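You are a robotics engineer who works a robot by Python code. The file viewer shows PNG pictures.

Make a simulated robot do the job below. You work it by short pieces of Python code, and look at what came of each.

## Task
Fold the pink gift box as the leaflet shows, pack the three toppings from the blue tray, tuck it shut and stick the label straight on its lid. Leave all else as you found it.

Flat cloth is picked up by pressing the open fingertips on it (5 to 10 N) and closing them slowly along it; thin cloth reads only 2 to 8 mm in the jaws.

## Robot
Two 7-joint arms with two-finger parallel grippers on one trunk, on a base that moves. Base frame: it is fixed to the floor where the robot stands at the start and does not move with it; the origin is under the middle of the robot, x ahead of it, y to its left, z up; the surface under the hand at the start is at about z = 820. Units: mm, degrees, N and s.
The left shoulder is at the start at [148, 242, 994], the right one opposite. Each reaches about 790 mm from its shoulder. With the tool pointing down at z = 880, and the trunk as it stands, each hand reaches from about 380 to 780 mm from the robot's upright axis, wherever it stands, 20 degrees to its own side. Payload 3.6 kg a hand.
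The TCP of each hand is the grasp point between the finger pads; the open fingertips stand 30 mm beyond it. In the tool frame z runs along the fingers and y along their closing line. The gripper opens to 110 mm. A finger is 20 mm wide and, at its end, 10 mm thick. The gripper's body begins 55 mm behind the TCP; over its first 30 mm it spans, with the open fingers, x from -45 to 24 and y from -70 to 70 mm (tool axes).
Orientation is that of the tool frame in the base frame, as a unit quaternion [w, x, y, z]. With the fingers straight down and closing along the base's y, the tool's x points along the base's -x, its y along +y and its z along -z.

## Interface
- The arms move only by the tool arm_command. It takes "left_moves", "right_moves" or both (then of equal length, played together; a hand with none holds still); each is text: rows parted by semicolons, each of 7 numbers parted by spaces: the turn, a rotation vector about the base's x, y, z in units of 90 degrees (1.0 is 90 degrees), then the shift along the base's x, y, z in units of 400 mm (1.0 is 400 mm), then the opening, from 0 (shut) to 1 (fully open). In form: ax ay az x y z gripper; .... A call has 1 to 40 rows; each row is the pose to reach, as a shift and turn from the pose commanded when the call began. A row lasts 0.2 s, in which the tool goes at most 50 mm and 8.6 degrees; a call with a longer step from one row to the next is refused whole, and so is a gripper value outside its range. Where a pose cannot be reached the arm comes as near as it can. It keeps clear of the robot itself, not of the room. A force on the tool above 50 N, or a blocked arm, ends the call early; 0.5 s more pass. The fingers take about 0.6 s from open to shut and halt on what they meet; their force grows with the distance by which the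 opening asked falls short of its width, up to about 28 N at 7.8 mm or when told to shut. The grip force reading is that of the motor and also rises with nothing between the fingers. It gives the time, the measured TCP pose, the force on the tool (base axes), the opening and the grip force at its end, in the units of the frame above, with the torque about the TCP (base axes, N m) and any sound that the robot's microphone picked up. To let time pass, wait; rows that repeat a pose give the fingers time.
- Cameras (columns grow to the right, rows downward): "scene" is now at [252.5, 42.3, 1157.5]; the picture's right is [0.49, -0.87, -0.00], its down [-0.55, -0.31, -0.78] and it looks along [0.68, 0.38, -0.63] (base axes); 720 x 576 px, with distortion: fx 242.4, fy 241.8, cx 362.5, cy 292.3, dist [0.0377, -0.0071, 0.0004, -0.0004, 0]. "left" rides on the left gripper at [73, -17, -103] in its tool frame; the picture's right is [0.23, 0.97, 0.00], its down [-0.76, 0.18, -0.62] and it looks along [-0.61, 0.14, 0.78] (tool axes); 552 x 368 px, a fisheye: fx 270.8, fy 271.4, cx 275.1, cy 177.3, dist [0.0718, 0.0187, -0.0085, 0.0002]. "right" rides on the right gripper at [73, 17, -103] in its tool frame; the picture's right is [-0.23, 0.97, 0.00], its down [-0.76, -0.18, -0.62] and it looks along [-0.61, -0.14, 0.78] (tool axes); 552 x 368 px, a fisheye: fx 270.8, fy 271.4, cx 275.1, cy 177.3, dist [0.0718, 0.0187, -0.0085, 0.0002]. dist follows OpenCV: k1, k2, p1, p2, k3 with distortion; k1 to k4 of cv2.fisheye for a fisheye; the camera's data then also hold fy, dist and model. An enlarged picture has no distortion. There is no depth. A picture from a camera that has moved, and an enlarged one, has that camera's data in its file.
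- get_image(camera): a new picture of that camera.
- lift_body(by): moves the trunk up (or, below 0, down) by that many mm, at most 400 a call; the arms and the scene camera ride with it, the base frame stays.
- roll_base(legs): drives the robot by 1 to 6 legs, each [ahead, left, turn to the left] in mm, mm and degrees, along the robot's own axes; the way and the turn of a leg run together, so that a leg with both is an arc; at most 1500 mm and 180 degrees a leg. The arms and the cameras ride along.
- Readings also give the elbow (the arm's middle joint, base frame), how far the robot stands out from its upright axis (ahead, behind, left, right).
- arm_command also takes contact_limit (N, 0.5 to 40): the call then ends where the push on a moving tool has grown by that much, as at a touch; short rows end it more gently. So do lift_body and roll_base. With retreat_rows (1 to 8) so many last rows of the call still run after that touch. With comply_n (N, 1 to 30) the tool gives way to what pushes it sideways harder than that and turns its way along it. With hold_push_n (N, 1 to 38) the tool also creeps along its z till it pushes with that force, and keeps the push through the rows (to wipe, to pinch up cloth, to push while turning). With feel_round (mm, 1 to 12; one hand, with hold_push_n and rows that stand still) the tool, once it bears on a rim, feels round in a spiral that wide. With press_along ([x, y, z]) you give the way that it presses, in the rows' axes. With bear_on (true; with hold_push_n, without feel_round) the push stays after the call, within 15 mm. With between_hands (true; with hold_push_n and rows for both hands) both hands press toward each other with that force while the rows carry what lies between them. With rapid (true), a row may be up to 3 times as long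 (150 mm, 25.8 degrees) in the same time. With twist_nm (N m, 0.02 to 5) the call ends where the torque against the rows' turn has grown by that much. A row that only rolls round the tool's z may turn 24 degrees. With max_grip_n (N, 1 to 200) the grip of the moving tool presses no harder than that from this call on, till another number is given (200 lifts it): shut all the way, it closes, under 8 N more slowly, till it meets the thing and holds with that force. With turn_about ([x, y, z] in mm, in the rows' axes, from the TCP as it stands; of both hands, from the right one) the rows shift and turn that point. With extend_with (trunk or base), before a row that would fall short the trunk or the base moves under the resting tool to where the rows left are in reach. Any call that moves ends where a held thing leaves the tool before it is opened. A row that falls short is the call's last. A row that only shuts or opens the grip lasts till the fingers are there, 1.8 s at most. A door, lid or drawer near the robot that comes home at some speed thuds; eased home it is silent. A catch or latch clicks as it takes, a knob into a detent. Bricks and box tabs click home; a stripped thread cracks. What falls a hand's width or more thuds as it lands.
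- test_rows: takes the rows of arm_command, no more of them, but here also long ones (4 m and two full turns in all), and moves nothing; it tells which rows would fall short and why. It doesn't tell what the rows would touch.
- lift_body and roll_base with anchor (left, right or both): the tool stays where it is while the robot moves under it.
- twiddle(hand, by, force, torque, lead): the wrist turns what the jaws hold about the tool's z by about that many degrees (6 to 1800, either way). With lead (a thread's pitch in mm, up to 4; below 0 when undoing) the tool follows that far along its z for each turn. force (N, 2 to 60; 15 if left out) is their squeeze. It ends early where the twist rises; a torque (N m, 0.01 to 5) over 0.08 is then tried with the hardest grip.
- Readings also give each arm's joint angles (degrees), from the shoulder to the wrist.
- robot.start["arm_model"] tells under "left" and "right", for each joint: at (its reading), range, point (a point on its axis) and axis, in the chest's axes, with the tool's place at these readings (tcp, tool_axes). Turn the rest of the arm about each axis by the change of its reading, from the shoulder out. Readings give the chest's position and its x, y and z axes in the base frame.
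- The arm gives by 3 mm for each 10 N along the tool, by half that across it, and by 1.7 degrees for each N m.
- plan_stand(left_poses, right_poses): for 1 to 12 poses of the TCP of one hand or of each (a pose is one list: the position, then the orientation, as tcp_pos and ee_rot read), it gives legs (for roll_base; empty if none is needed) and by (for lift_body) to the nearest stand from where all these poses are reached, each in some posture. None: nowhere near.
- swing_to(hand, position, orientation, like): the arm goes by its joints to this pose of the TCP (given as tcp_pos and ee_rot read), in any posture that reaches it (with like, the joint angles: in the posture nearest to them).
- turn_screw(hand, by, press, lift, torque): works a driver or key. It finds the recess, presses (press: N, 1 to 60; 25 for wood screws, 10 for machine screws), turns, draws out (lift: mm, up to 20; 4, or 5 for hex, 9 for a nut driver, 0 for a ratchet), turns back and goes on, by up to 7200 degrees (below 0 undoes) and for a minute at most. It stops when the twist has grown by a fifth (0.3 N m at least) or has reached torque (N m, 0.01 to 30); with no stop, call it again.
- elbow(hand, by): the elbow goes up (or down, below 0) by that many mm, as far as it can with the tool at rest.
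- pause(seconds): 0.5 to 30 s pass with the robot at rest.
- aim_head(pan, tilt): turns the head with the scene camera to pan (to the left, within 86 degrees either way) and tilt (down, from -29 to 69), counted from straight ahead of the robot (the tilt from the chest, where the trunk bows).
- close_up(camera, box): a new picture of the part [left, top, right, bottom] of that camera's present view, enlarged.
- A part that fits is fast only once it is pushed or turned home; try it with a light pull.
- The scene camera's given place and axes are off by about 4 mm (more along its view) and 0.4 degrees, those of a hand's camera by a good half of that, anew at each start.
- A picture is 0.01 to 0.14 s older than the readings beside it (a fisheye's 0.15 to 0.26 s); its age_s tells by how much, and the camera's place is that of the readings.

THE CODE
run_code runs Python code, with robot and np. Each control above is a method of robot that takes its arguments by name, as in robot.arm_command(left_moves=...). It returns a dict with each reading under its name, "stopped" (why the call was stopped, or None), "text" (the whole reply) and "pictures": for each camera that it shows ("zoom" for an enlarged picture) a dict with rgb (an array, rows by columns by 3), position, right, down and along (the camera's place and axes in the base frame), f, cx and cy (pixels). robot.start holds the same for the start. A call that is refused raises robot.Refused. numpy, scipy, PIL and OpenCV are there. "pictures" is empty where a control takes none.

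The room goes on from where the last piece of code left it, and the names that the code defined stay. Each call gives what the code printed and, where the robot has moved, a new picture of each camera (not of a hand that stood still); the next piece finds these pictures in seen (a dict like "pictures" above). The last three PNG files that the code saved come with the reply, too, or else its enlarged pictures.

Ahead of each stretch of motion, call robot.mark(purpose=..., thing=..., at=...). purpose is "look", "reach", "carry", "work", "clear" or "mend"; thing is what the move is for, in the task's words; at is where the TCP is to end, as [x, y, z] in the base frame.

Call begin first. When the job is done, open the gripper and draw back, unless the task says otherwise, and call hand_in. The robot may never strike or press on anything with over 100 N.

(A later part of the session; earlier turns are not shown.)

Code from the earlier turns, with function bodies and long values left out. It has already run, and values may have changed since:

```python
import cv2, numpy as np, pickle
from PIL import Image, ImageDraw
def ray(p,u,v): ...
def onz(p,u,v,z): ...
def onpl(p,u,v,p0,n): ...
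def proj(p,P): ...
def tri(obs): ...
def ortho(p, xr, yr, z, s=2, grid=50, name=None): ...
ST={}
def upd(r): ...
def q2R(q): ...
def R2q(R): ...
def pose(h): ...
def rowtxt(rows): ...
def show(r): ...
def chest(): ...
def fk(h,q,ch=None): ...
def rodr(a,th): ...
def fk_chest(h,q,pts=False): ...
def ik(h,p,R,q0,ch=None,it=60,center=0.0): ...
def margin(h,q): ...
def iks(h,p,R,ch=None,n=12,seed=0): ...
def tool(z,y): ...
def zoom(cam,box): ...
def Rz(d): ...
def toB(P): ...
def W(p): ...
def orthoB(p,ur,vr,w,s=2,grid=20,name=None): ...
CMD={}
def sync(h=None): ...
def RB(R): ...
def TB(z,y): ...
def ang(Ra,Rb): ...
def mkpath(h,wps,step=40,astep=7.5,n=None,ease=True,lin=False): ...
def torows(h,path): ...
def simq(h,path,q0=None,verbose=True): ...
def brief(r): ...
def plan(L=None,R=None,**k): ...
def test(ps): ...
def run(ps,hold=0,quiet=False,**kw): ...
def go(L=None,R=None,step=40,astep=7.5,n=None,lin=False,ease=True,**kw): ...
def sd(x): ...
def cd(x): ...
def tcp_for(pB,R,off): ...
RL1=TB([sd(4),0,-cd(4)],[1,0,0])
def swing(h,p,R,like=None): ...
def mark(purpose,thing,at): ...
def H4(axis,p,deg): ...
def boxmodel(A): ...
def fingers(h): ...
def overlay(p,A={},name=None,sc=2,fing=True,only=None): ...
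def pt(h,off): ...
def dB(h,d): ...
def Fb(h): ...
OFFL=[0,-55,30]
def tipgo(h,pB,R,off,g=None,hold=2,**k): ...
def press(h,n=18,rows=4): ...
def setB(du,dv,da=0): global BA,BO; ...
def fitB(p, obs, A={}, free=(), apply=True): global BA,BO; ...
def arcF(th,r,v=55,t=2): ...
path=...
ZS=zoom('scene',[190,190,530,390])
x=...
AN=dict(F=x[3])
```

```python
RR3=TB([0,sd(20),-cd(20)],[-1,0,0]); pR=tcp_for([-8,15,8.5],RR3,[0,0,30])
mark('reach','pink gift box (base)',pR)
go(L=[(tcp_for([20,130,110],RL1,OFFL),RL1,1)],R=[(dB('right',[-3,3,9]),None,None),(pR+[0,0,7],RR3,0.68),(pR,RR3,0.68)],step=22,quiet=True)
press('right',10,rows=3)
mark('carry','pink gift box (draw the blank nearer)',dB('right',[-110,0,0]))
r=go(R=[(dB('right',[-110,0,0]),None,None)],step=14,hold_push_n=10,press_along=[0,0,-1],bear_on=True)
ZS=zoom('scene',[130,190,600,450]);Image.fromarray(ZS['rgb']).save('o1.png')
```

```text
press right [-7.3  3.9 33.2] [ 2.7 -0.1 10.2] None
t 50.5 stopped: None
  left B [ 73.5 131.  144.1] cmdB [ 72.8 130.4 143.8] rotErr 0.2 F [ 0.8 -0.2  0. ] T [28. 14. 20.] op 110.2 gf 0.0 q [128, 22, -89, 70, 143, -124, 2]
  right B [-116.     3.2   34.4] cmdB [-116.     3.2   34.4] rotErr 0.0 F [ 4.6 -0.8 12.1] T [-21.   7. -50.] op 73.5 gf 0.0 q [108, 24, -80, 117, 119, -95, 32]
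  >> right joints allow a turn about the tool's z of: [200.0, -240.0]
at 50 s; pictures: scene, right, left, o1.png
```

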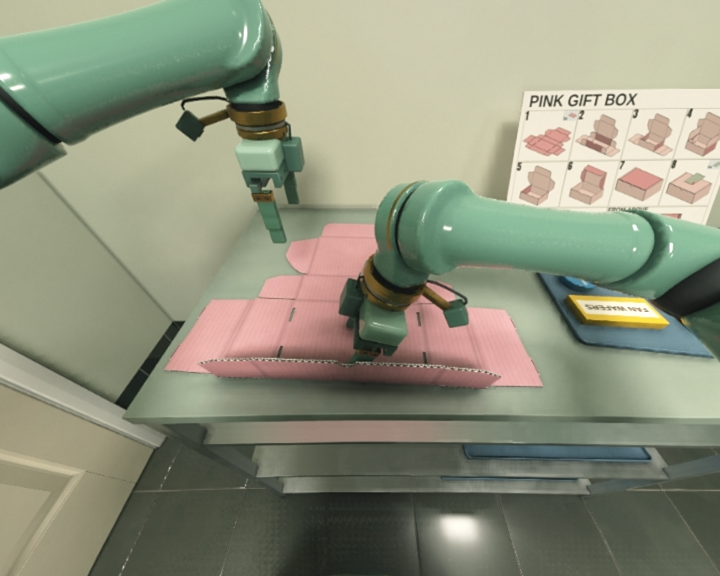

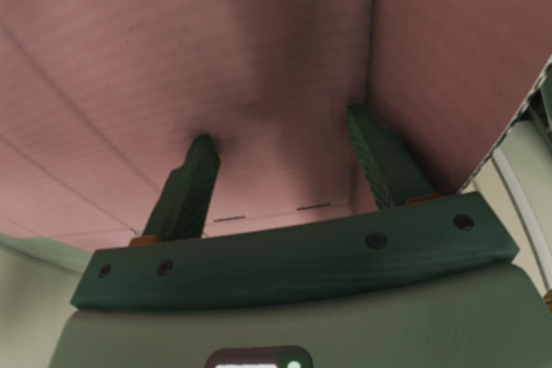

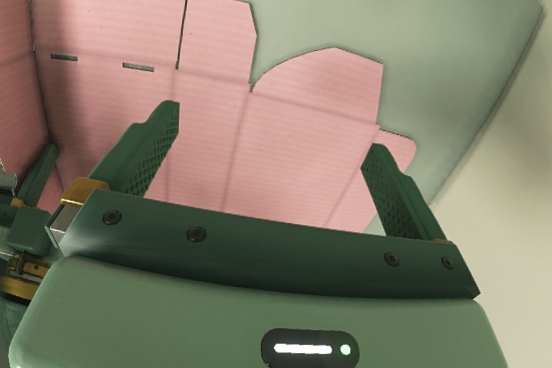

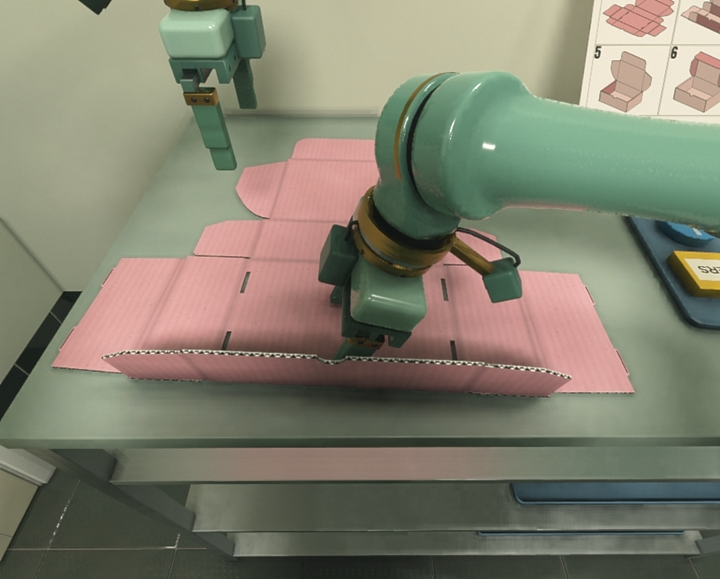

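```python
setB(-100,0)
x=fitB(ZS,[('IL',1,52,366),('IL',2,120,258),('IR',1,634,392),('IR',2,577,274),('FL',3,102,356),('FR',3,572,377),('WL',4,243,168),('BL',3,205,227),('tuck',5,292,158)],dict(F=88),free=('F',))
AN=dict(F=x[3])
overlay(ZS,AN,name='o1.png',sc=2);overlay(seen['left'],AN,name='o2.png')
print('robot in B',toB([*ST['robot x, y, heading'][:2],820]),pt('right',[0,37,30]),pt('right',[0,-37,30]))
n=np.array([cd(19),sd(19),0]);R_=TB(np.array([0,0,-cd(4)])-sd(4)*n,n)
p=tcp_for([283+4,122,1],R_,[0,55,30])
q,ep,er,P=ik('left',p,R_,ST['left_joint angles'],it=80,center=0.1);print(q.round(),round(ep,1),round(er,1),toB(P[3]).round())
```

```text
BO [598.1 345.5 820. ] BA -8.62
shift [10.7 10.2 -2.3] {'F': np.float64(79.7)} res [-1. -0.  2.  0.  1. -1.  1. -0. -2.  0.  0. -1.  1. -0.  0. -1. -1.  1.]
BO [610.3 354.  820. ] BA -10.96
robot in B [-483.   -38.4    0. ] [-63.7   0.5   6.1] [10.2  3.7  6.3]
[ 113.  -10.  -31.    7.   76. -124.  -16.] 7.8 1.6 [-44. 155. 212.]
at 50 s; pictures: o1.png, o2.png
```

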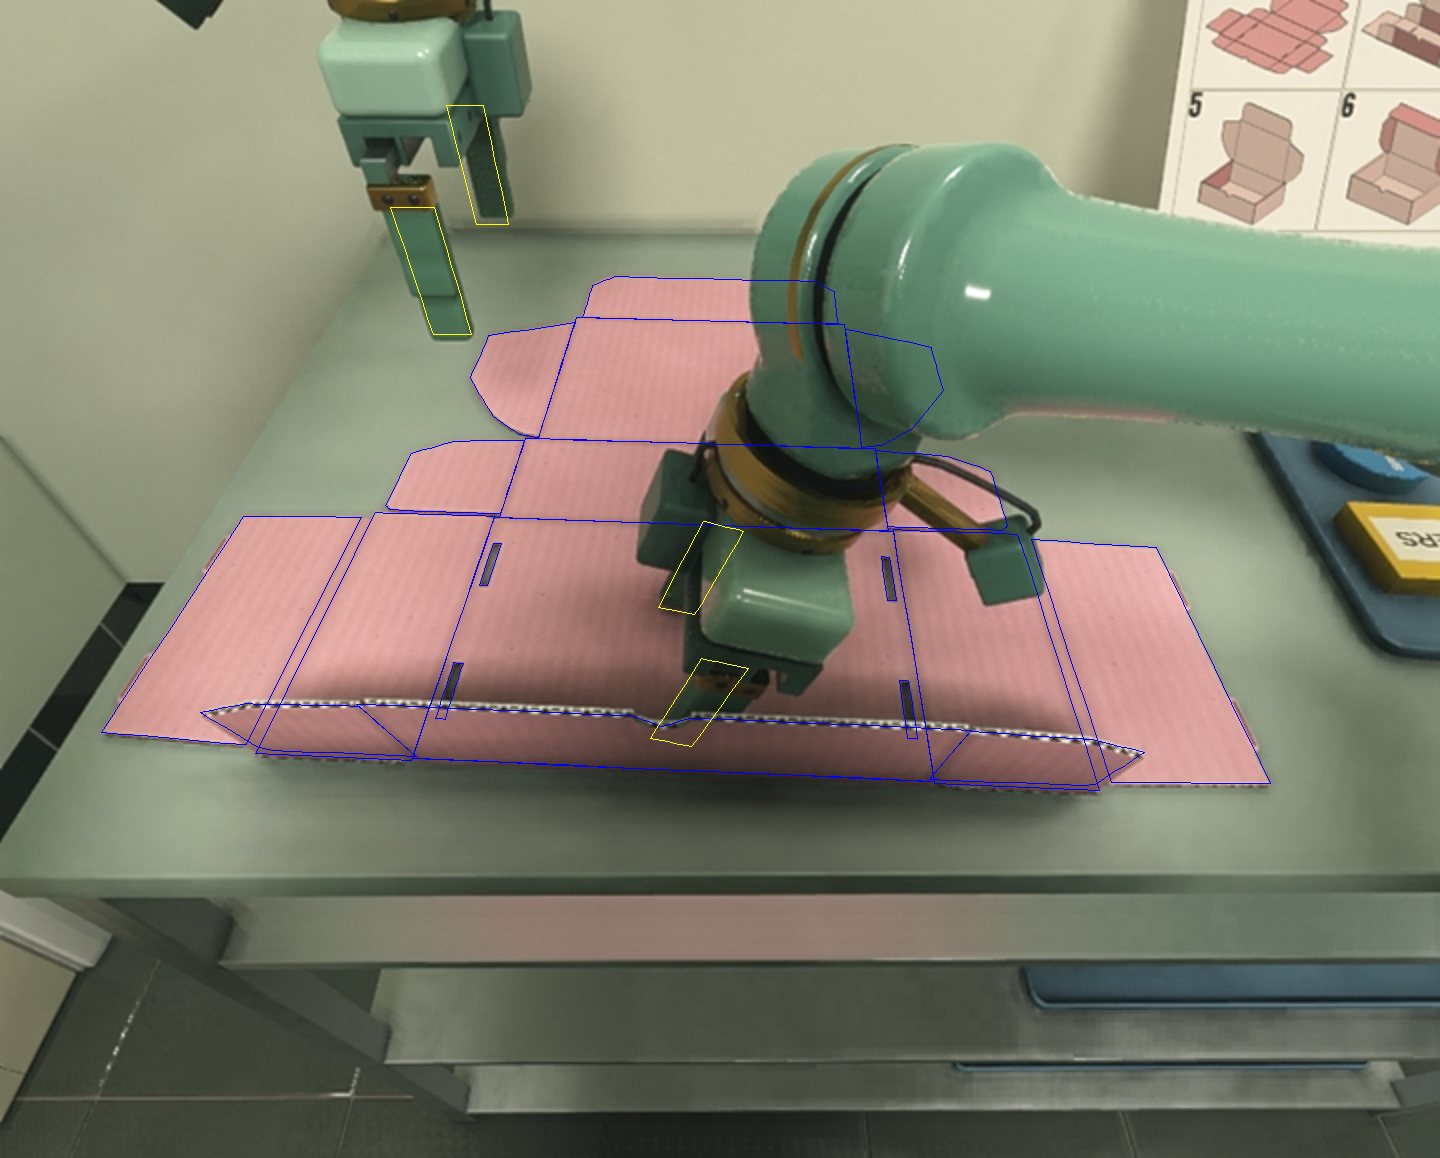

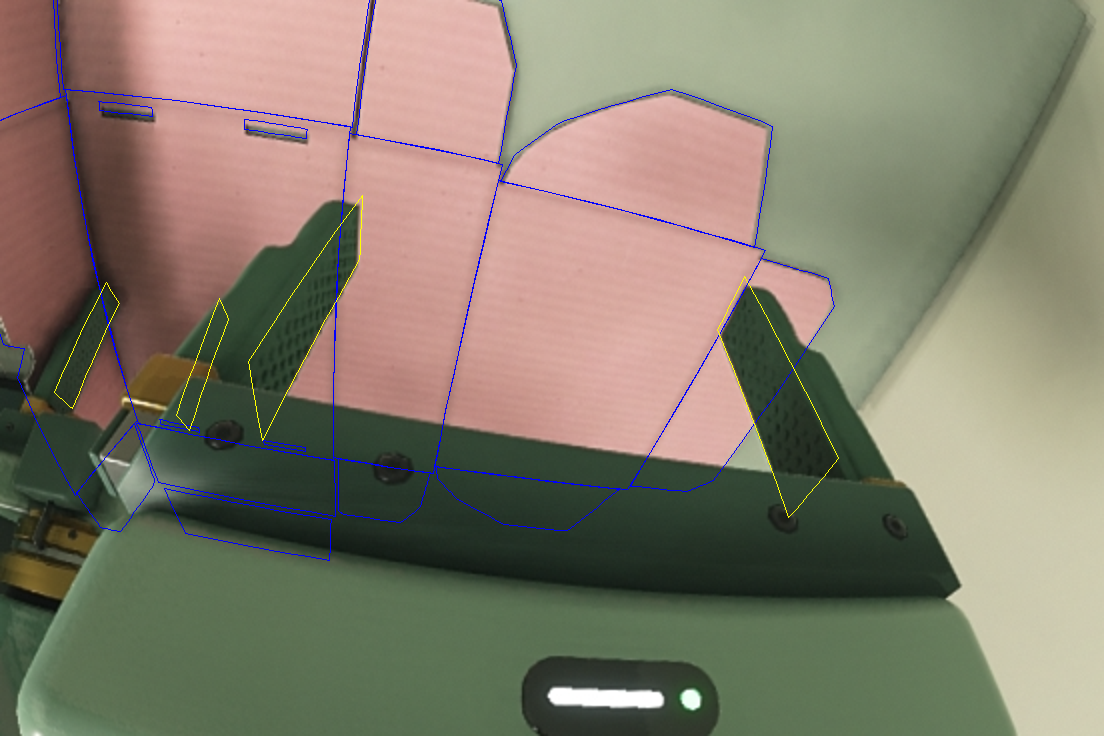

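```python
mark('reach','pink gift box (lid corner, to raise the back wall)',pose('left')[0]+Rz(-8.5)@[35,0,0])
r=upd(robot.roll_base(legs=[[35,0,0]],anchor='right'));g=CMD['right'][2];sync();CMD['right']=CMD['right'][:2]+(g,);CMD['left']=CMD['left'][:2]+(1,);brief(r);print(ST['robot x, y, heading'],ST['stands out'])
mark('work','pink gift box (hold the base down)',CMD['right'][0])
r=go(R=[(dB('right',[0,0,2.5]),None,0.56)],n=2,quiet=True)
press('right',24)
ZS=zoom('scene',[130,190,600,480]);overlay(ZS,dict(F=88),name='o1.png',sc=2)
overlay(robot.get_image(camera='left')['pictures']['left'],dict(F=88),name='o2.png')
```

```text
t 52.1 stopped: None
  left B [190.8 127.2 142.8] cmdB [190.8 127.2 142.8] rotErr 0.0 F [ 0.4 -0.4  1.1] T [-10.  -2.  10.] op 110.2 gf 0.2 q [128, 22, -89, 70, 143, -124, 2]
  right B [-28.7  -8.   34.5] cmdB [-28.7  -8.   34.5] rotErr 0.0 F [ 0.6 -2.9  9.2] T [-71.  -3.   0.] op 73.6 gf 0.1 q [109, 24, -81, 124, 118, -93, 39]
[159.5, 411.1, -8.2] [719.0, 301.0, 396.0, 402.0]
press right [-28.3  -8.8  33.9] [-0.1 -1.8 23.4] None
at 54 s; pictures: scene, right, left, o1.png, o2.png
```

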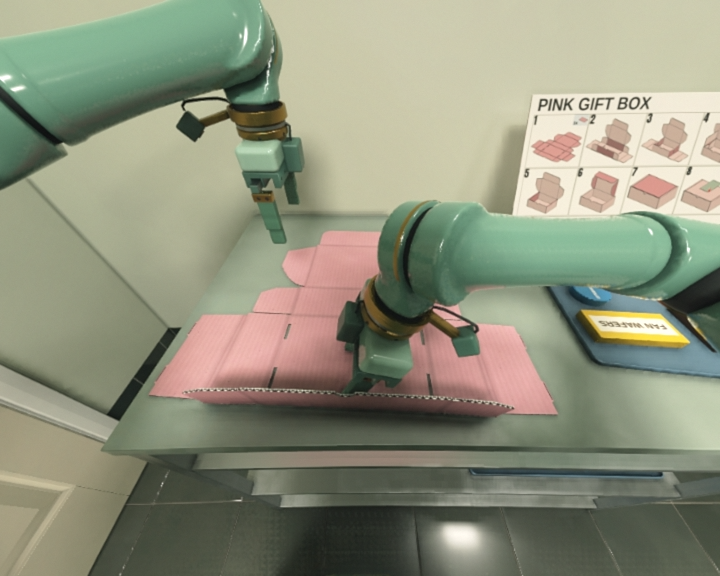

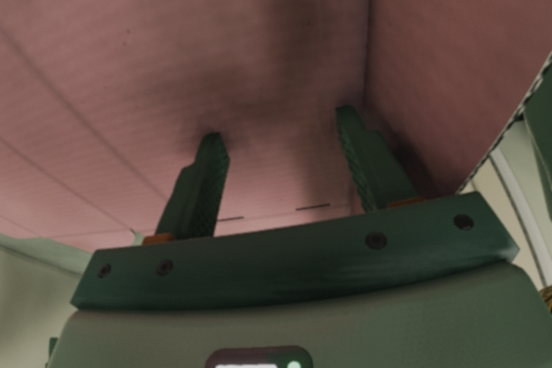

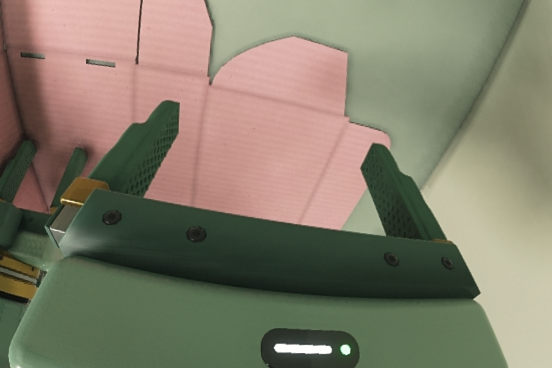

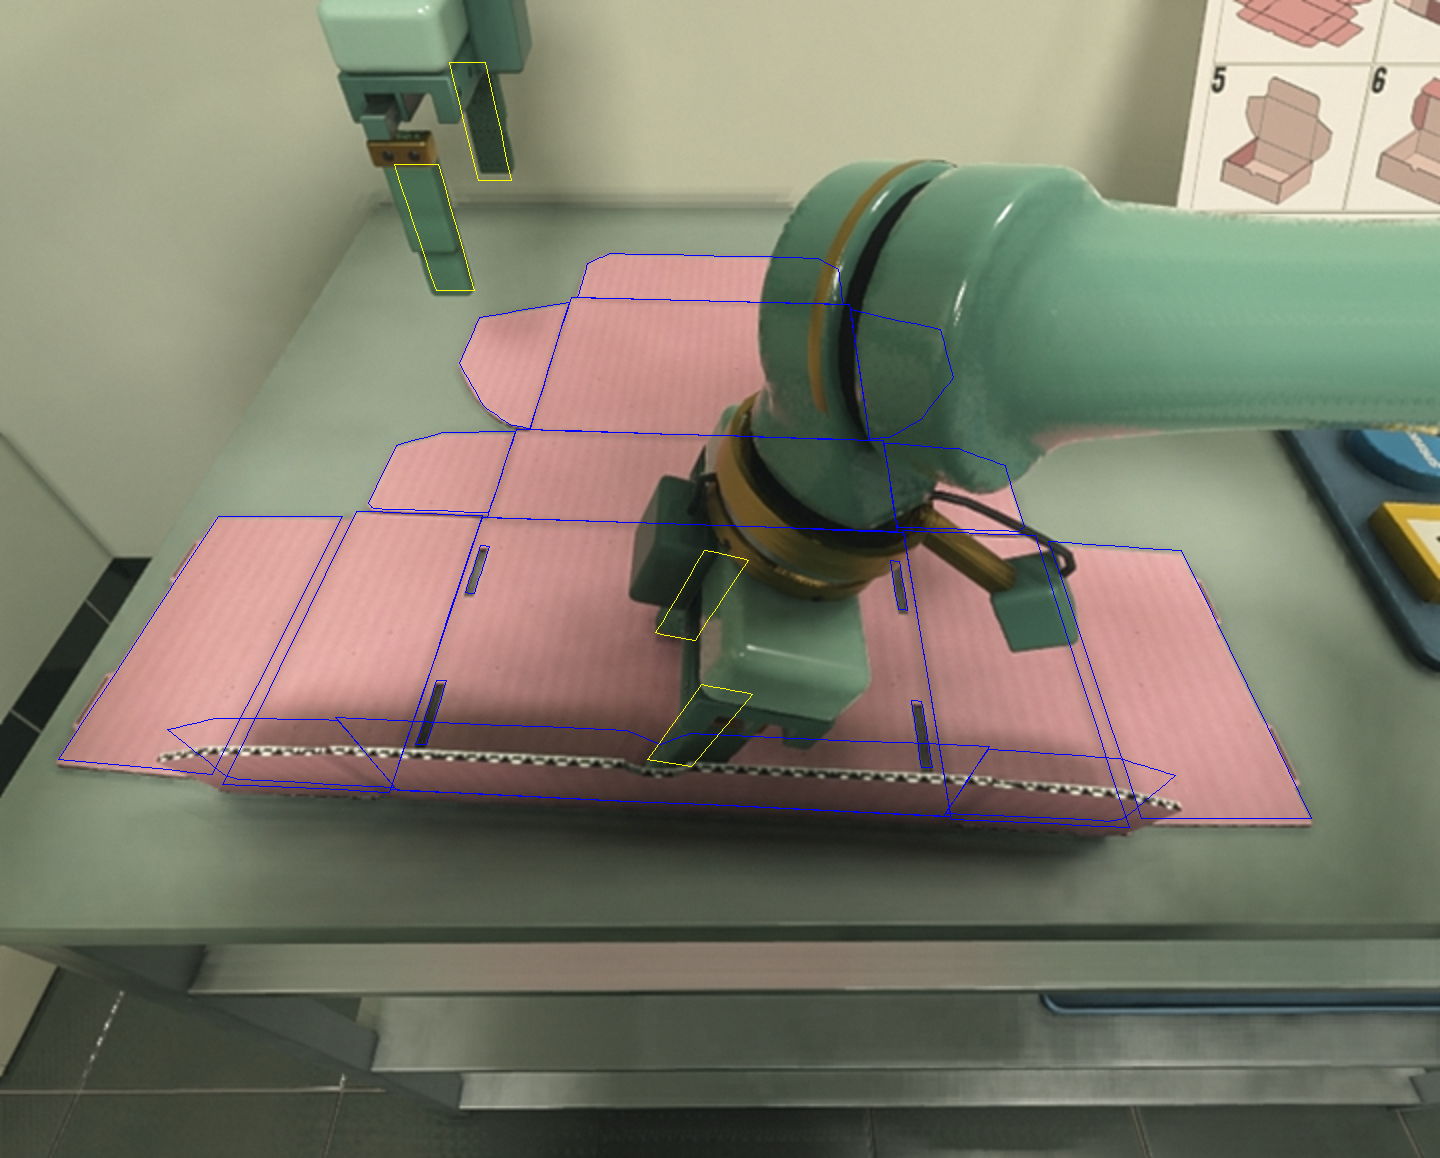

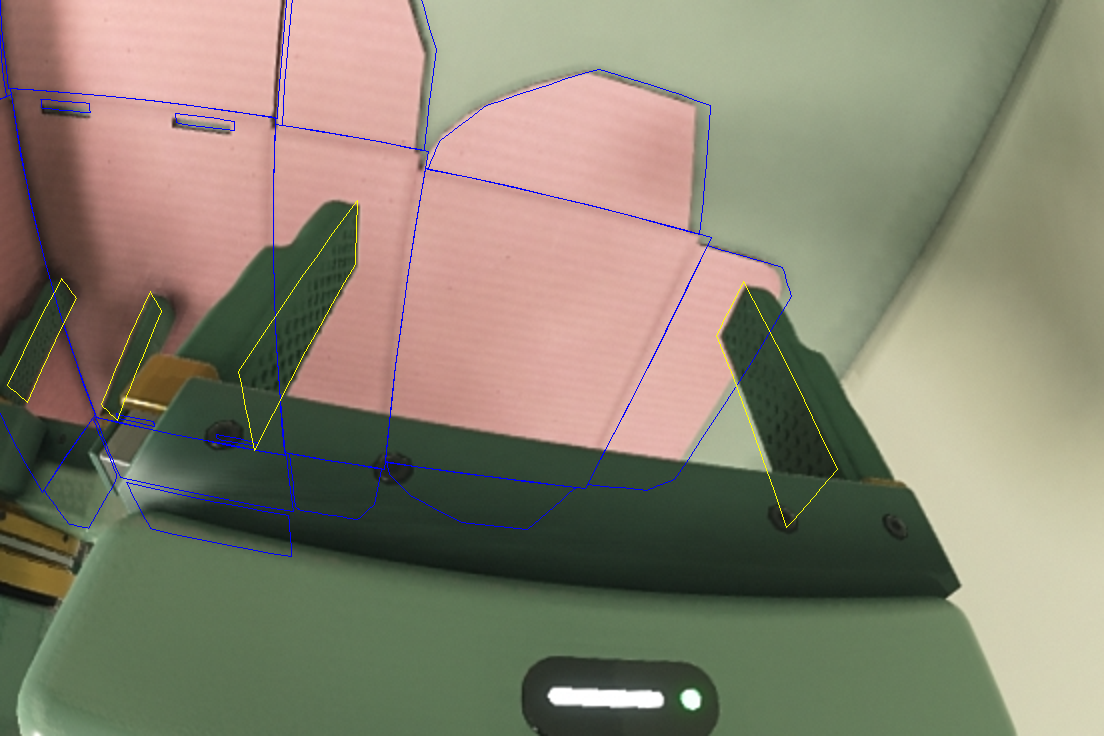

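```python
setB(-2,0)
OFFP=[0,55,30]
def RLb(th,tilt=3.5):
    yaw=np.degrees(np.arctan(np.tan(np.radians(19))*cd(th)))
    n=np.array([cd(yaw),sd(yaw),0]);R=tool(np.array([0,0,-cd(tilt)])-sd(tilt)*n,n)
    return RB(rodr(np.array([-1.,0,0]),np.radians(19*sd(th)))@R)
nW=np.array([cd(19),sd(19),0]);E0=np.array([281,123,0.])
R_=RLb(0)
p1=tcp_for(E0+5*nW+[0,0,8],R_,OFFP)
ps=plan(L=[(p1+[0,0,35],R_,1),(p1,R_,1)],step=25);test(ps)
mark('reach','pink gift box (lid corner, to raise the back wall)',p1-[0,0,8])
run(ps,quiet=True)
r=go(L=[(p1-[0,0,13],None,None)],step=2,ease=False,contact_limit=2)
print(pt('left',OFFP))
a=zoom('left',[320,100,440,220]);overlay(a,name='o1.png',sc=1)
```

```text
BO [608.3 354.4 820. ] BA -10.96
left sim: err 0.0 minmargin 22 jump 9 [ 113.   10.  -82.   47.  132. -124.    8.] elbow [ -4. 251. 194.]
5 rows: every row is in reach
t 57.7 stopped: stopped in row 7 (left hand): the force on the tool changed by as much as was asked; the commanded pose now lies on the row's line, as far along as the tool got
  left B [237.4 107.8  33.5] cmdB [237.4 107.8  33.5] rotErr 0.0 F [ 0.2  0.9 -0.7] T [ -6. -22.   0.] op 110.2 gf 0.0 q [116, 10, -92, 48, 136, -117, 3]
  right B [-26.4  -8.8  33.9] cmdB [-26.3  -8.8  33.9] rotErr 0.0 F [-0.2 -0.2 24. ] T [ -5. 131.   0.] op 61.5 gf 0.1 q [109, 24, -81, 124, 117, -93, 38]
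  >> left joints allow a turn about the tool's z of: [200.0, -180.0]
  >> stopped in row 7 (left hand): the force on the tool changed by as much as was asked; the commanded pose now lies on the row's line, as far along as the tool got
[287.8 125.1   0.5]
at 58 s; pictures: scene, left, o1.png
```

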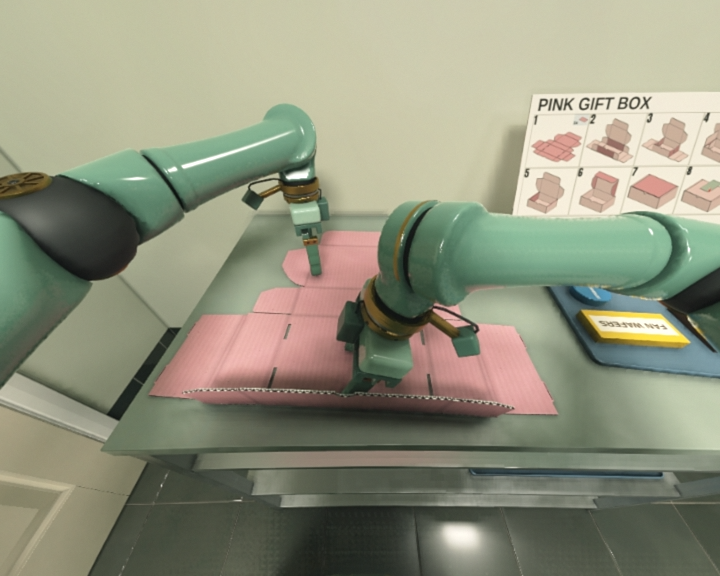

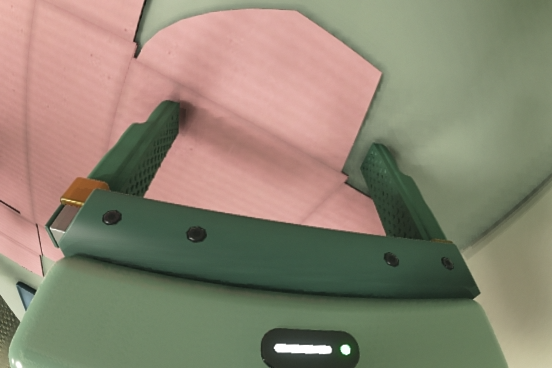

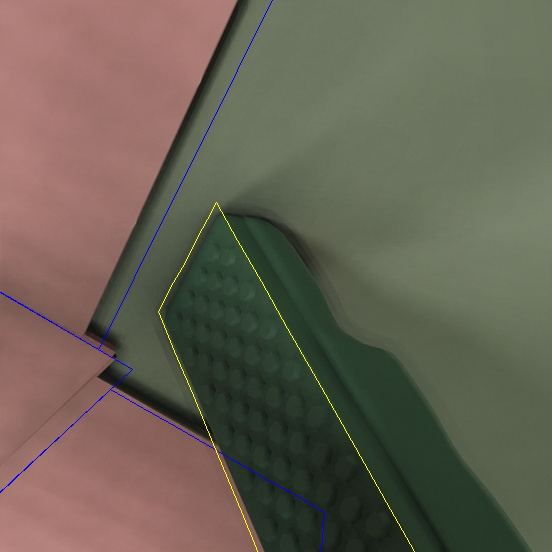

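```python
mark('work','pink gift box (fold the back wall up)',dB('left',-11*nW))
r=go(L=[(dB('left',-17*nW+[0,0,0.2]),None,None)],step=2,ease=False,contact_limit=3.5,quiet=True)
E=pt('left',OFFP);print(E,Fb('left'),r['stopped'])
if r['stopped']:
    tipgo('left',E-3*nW+[0,0,-0.2],R_,OFFP,hold=1)
    a=zoom('left',[320,100,440,220])
```

```text
[276.1 122.2   1. ] [ 1.4  0.4 -0.1] stopped in row 7 (left hand): the force on the tool changed by as much as was asked; the commanded pose now lies on the row's line, as far along as the tool got
cmd [273.3 121.2   0.8] got [275.8 122.1   1. ] FL [ 7.   1.4 -0.1] FR [-1.9 -1.3 24.4]
at 60 s; pictures: scene, left, 096_zoom.png
```

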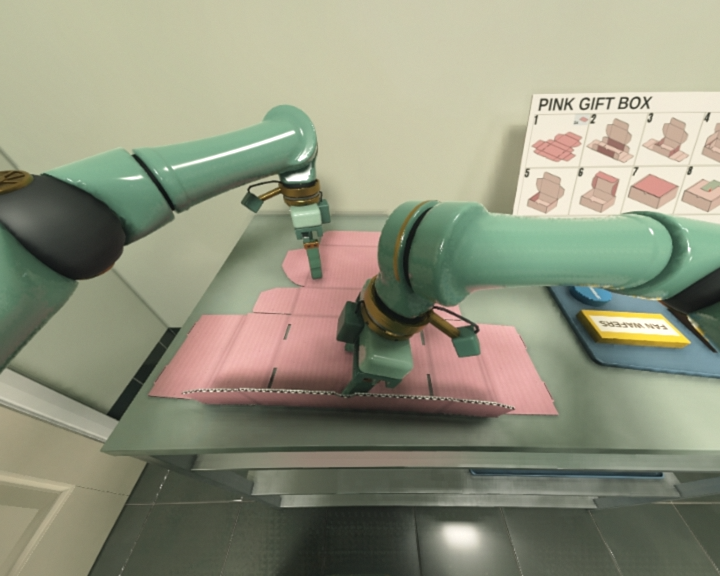

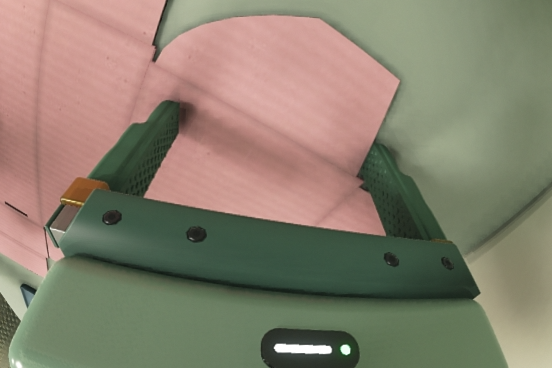

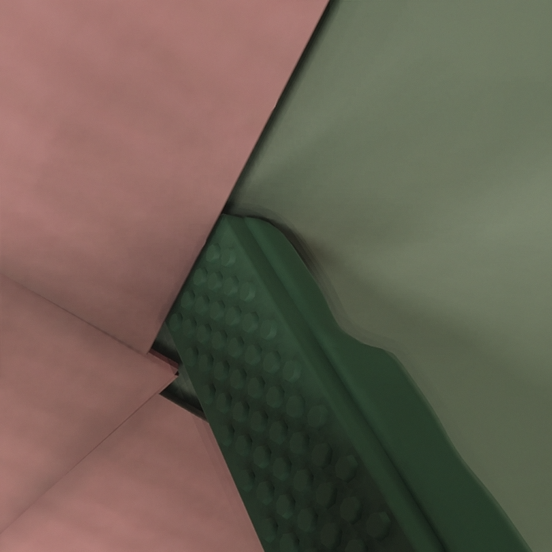

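```python
UB=73.0
def arcB(th,r,t=2.0,v=121.2): return np.array([UB+r*cd(th)+t*sd(th),v,3+r*sd(th)-t*cd(th)])
def rB(th): return 200.3-23.2*np.radians(0.65*min(th,40))**2
path=[(tcp_for(arcB(t,rB(t)),RLb(t),OFFP),RLb(t),1) for t in(0.8,2,4,7,11,15)]
r=run({'left':path},hold=1);print(pt('left',OFFP))
a=robot.get_image(camera='left')['pictures']['left'];overlay(a,dict(F=80,B=10,lid=7),name='o2.png')
```

```text
t 62.1 stopped: None
  left B [216.2 107.3  86.7] cmdB [216.  107.4  87.4] rotErr 0.2 F [-0.  -0.4  0. ] T [-16. -23.  30.] op 110.2 gf 0.1 q [120, 16, -89, 56, 143, -120, 8]
  right B [-26.6  -8.8  33.9] cmdB [-26.3  -8.8  33.9] rotErr 0.2 F [-0.6 -0.8 22.4] T [22. 96. 50.] op 61.5 gf 0.1 q [109, 24, -81, 124, 117, -93, 38]
  >> left joints allow a turn about the tool's z of: [210.0, -180.0]
[266.6 121.1  52.1]
at 62 s; pictures: scene, left, o2.png
```

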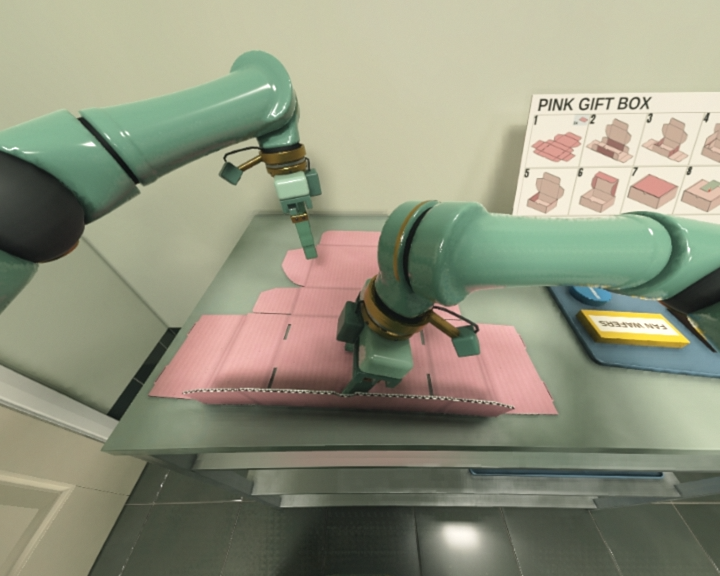

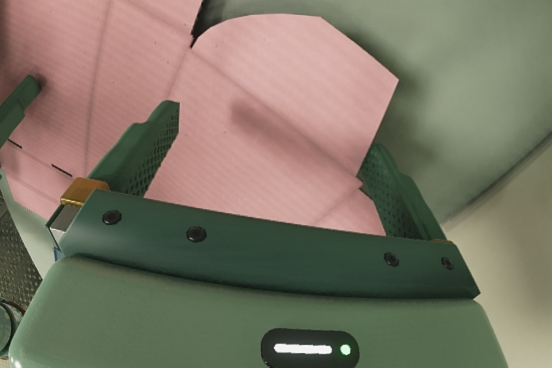

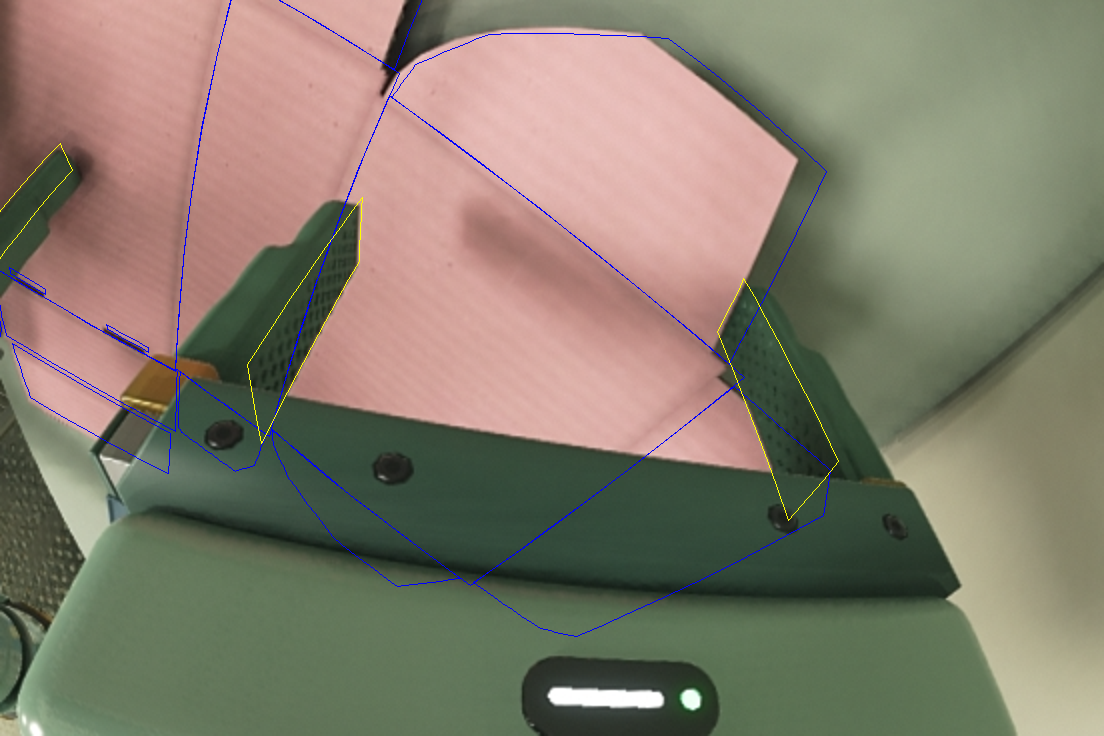

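```python
a=robot.get_image(camera='left')['pictures']['left'];overlay(a,dict(F=80),name='o2.png');print(a['age_s'])
ZS=zoom('scene',[230,190,420,340]);overlay(ZS,dict(F=80),name='o1.png',sc=1)
```

```text
0.233
at 62 s; pictures: o2.png, o1.png
```

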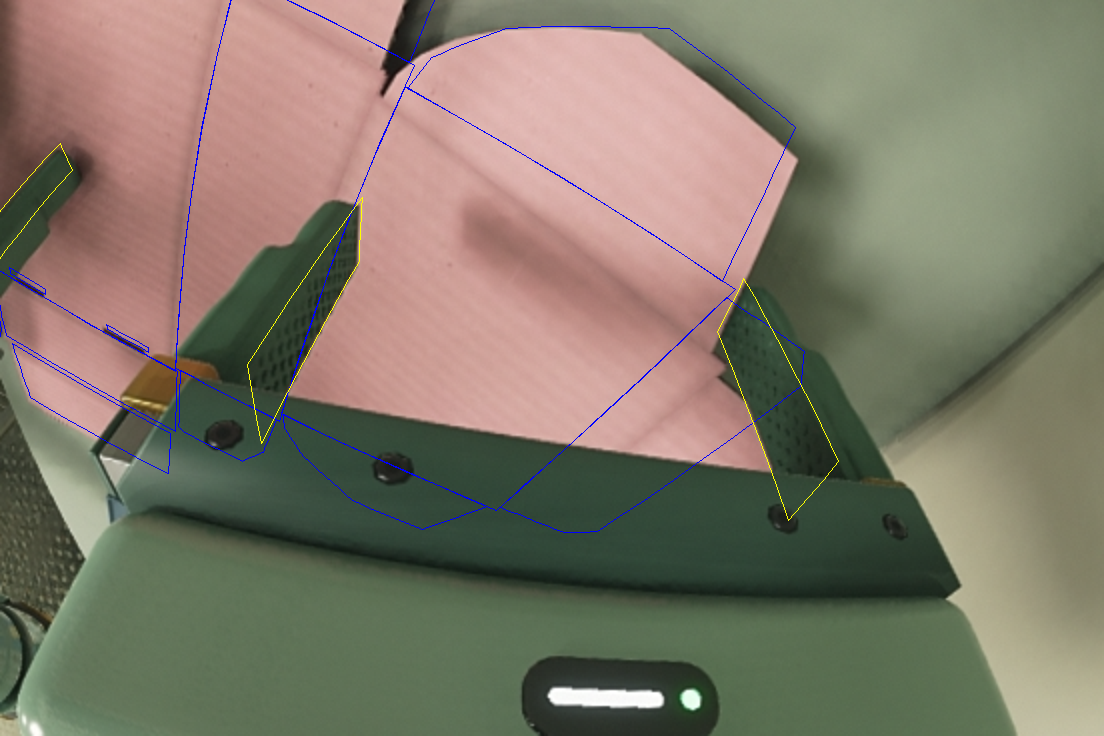

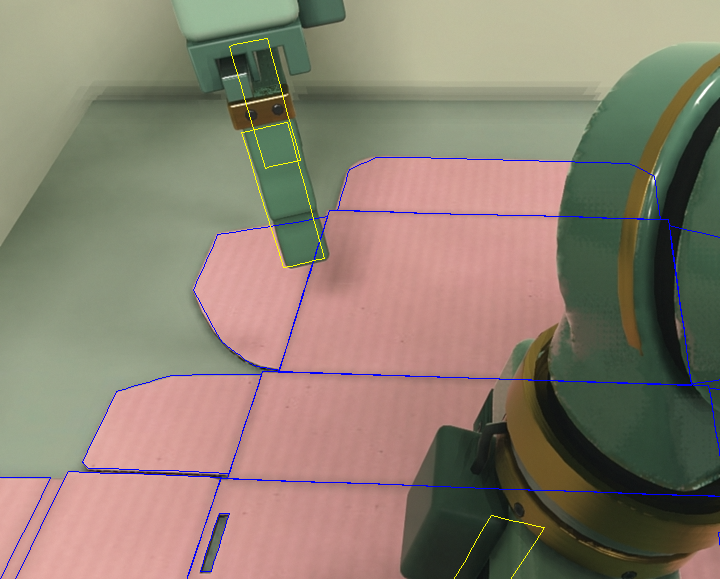

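```python
mark('mend','pink gift box (lid corner, to raise the back wall)',tcp_for(E,R_,OFFP))
go(L=[(tcp_for(E+3*nW+[0,0,22],R_,OFFP),R_,1),(tcp_for(E+3*nW+[0,0,-0.6],R_,OFFP),R_,1)],step=12,quiet=True);print(pt('left',OFFP),Fb('left'))
r=go(L=[(dB('left',-12*nW),None,None)],step=2,ease=False,contact_limit=4,quiet=True)
E2=pt('left',OFFP);print(E2,Fb('left'),r['stopped'])
```

```text
[279.  124.1   0.9] [0.  0.3 3.7]
[275.8 120.9   0.4] [ 2.4 -0.5 -0.2] stopped in row 4 (left hand): the force on the tool changed by as much as was asked; the commanded pose now lies on the row's line, as far along as the tool got
at 65 s; pictures: scene, left
```

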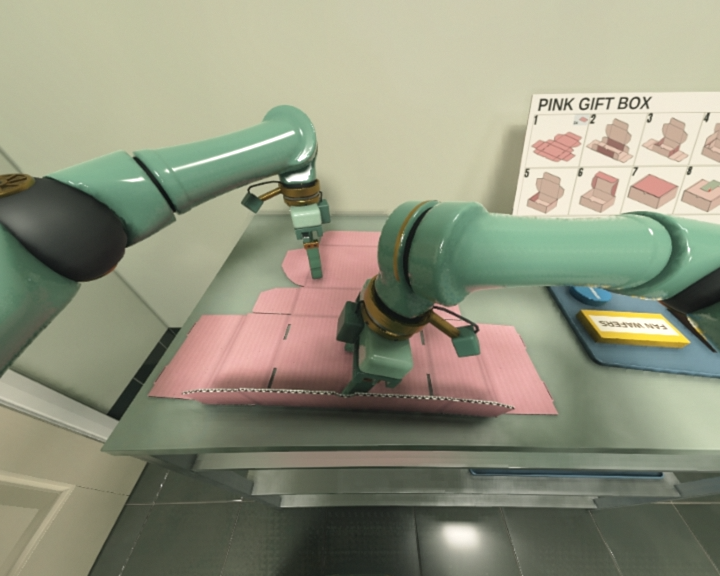

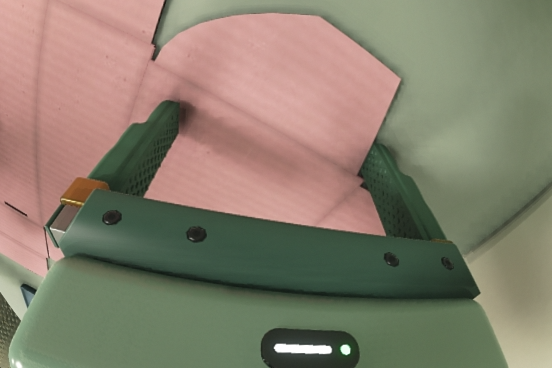

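```python
def liftB(ths,th0,push=6,tilt=lambda t:min(3.5+1.3*t,15),**kw):
    e=pt('left',OFFP);e0=arcB(th0,rB(th0)+2.7)
    path=[]
    for t in ths:
        R=RLb(t,tilt(t));path.append((tcp_for(e+arcB(t,rB(t)+2.7)-e0,R,OFFP),R,1))
    p,Rm=pose('left');CMD['left']=(p,RLb(th0,tilt(th0)),1)
    simq('left',path)
    r=run({'left':path},hold_push_n=push,press_along=[float(x) for x in RB(-nW)],quiet=True,**kw)
    e=pt('left',OFFP);print(e,'r %.1f th %.1f'%(np.hypot(e[0]-UB,e[2]-1),np.degrees(np.arctan2(e[2]-1,e[0]-UB))),'FL',Fb('left'),'FR',Fb('right'),r['stopped']);return r
mark('work','pink gift box (fold the back wall up)',tcp_for(arcB(7,200),R_,OFFP))
r=liftB([0,0,0.5,1.3,2.5,4,5.5,7],0,hold=1)
a=zoom('left',[320,100,440,220])
```

```text
left sim: err 0.0 minmargin 21 jump 6 [ 114.    3.  -74.   31.  143. -140.    9.] elbow [ -2. 217. 204.]
[274.3 122.9  25. ] r 202.7 th 6.8 FL [ 6.7  3.6 -0.3] FR [-3.2 -0.6 25.5] None
at 67 s; pictures: scene, left, 107_zoom.png
```

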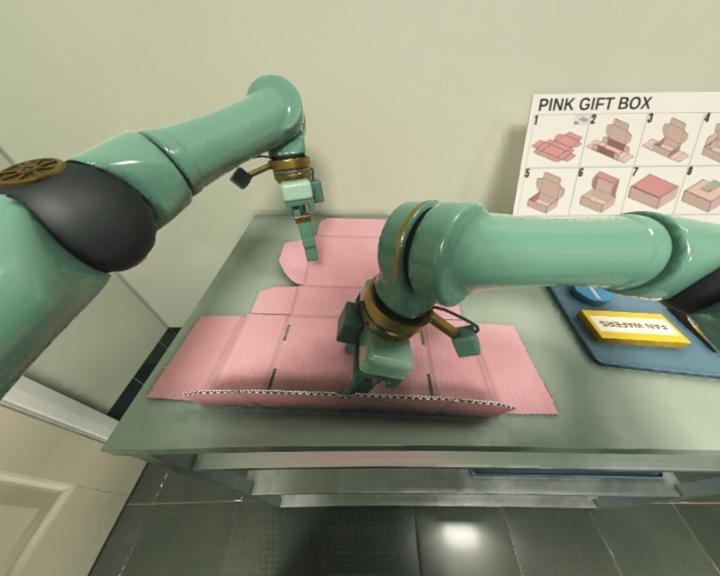

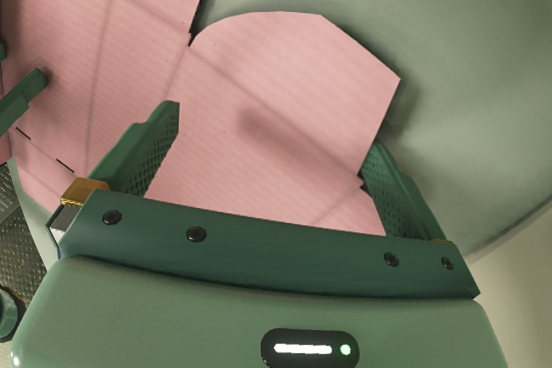

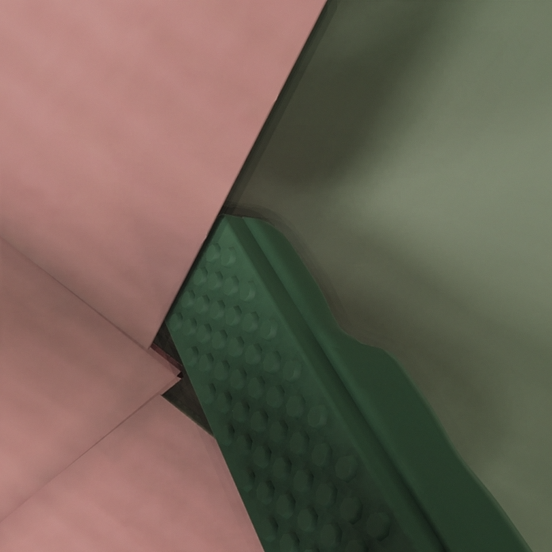

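```python
mark('work','pink gift box (fold the back wall up)',tcp_for(arcB(25,198),RLb(25,15),OFFP))
r=liftB([8.5,10.5,13,15.5,18,20.5,23,25],7,push=6,hold=1)
a=zoom('left',[320,100,440,220])
a=robot.get_image(camera='left')['pictures']['left'];overlay(a,dict(F=80,B=18,lid=11),name='o2.png')
```

```text
left sim: err 0.0 minmargin 2 jump 13 [ 120.    7.  -77.   33.  162. -149.   17.] elbow [ -8. 238. 235.]
[251.2 121.5  84.6] r 196.8 th 25.1 FL [0. 0. 0.] FR [-0.2 -0.2 23.5] None
at 69 s; pictures: scene, left, o2.png
```

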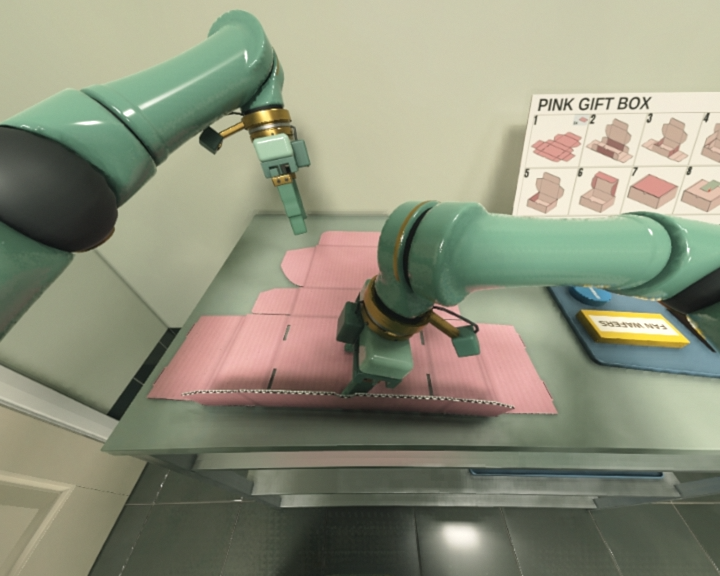

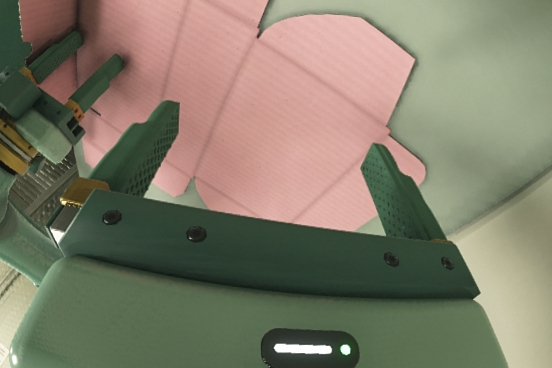

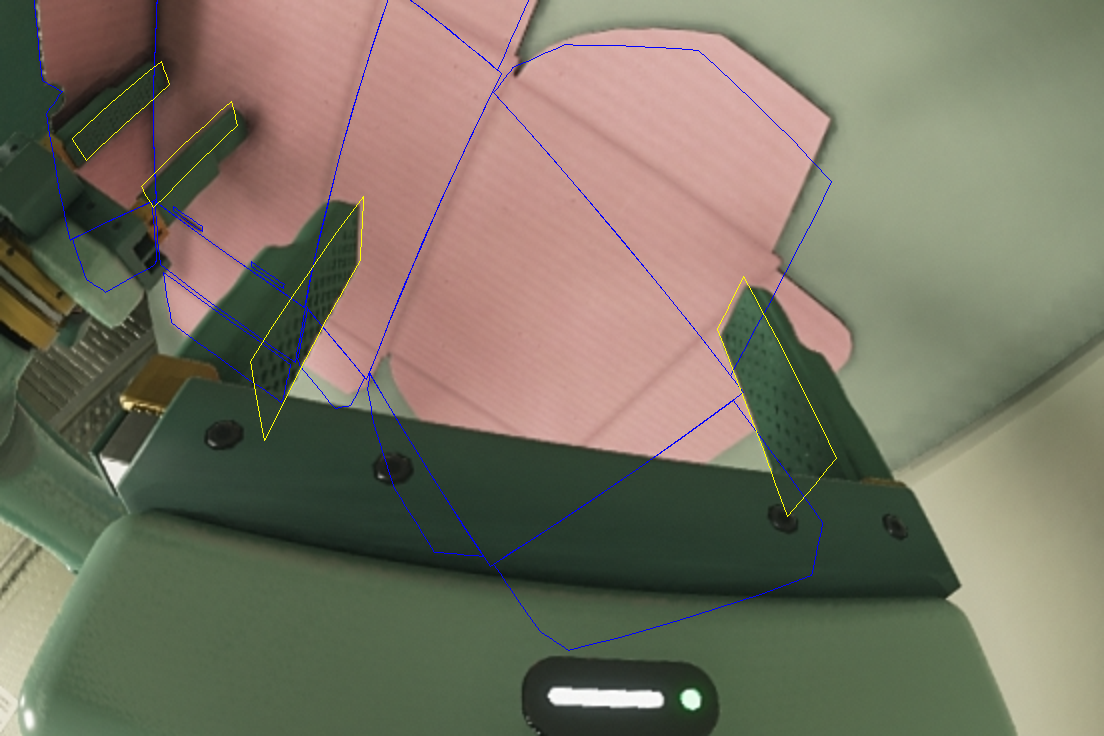

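```python
a=zoom('left',[340,20,440,120]);Image.fromarray(a['rgb']).save('o1.png')
a=zoom('left',[240,0,340,70]);Image.fromarray(a['rgb']).save('o2.png')
a=zoom('scene',[240,240,340,320]);Image.fromarray(a['rgb']).save('o3.png')
```

```text
at 69 s; pictures: o1.png, o2.png, o3.png
```

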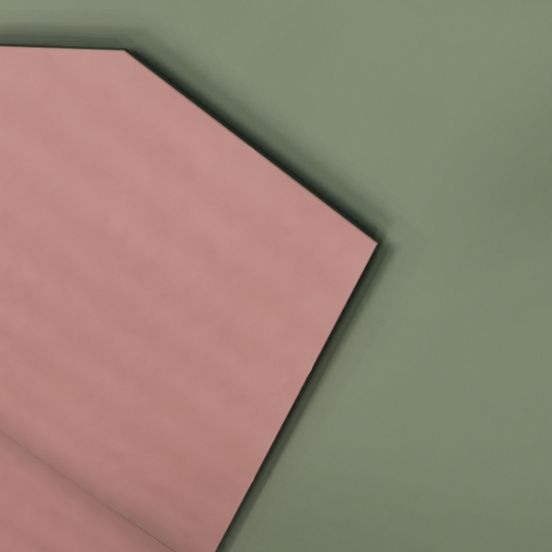

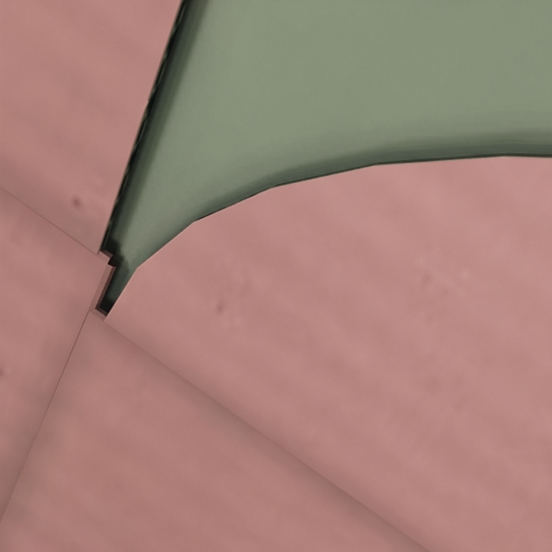

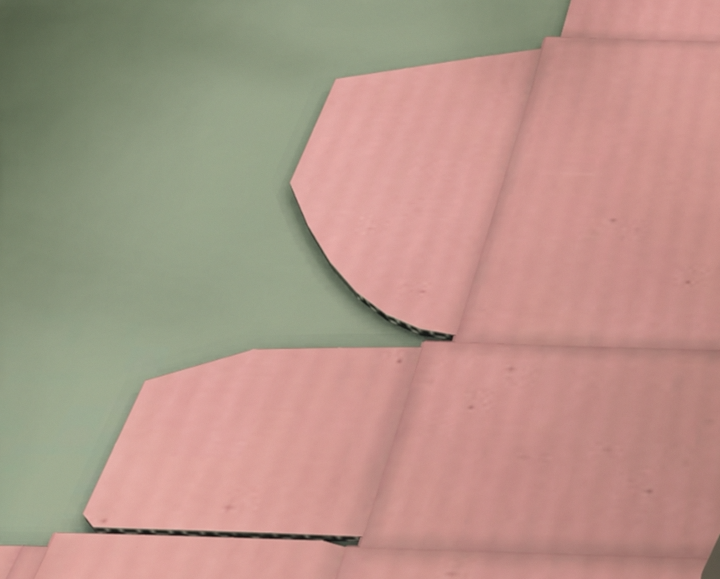

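```python
a=zoom('scene',[135,340,235,420]);Image.fromarray(a['rgb']).save('o1.png')
a=zoom('scene',[480,350,580,430]);Image.fromarray(a['rgb']).save('o2.png')
import os;print(sorted(os.listdir('.'))[-30:])
```

```text
['.link', '.mark', '.new', '.shown', 'now.json', 'o1.png', 'o2.png', 'o3.png', 'pics', 'printed.txt']
at 69 s; pictures: o1.png, o2.png
```

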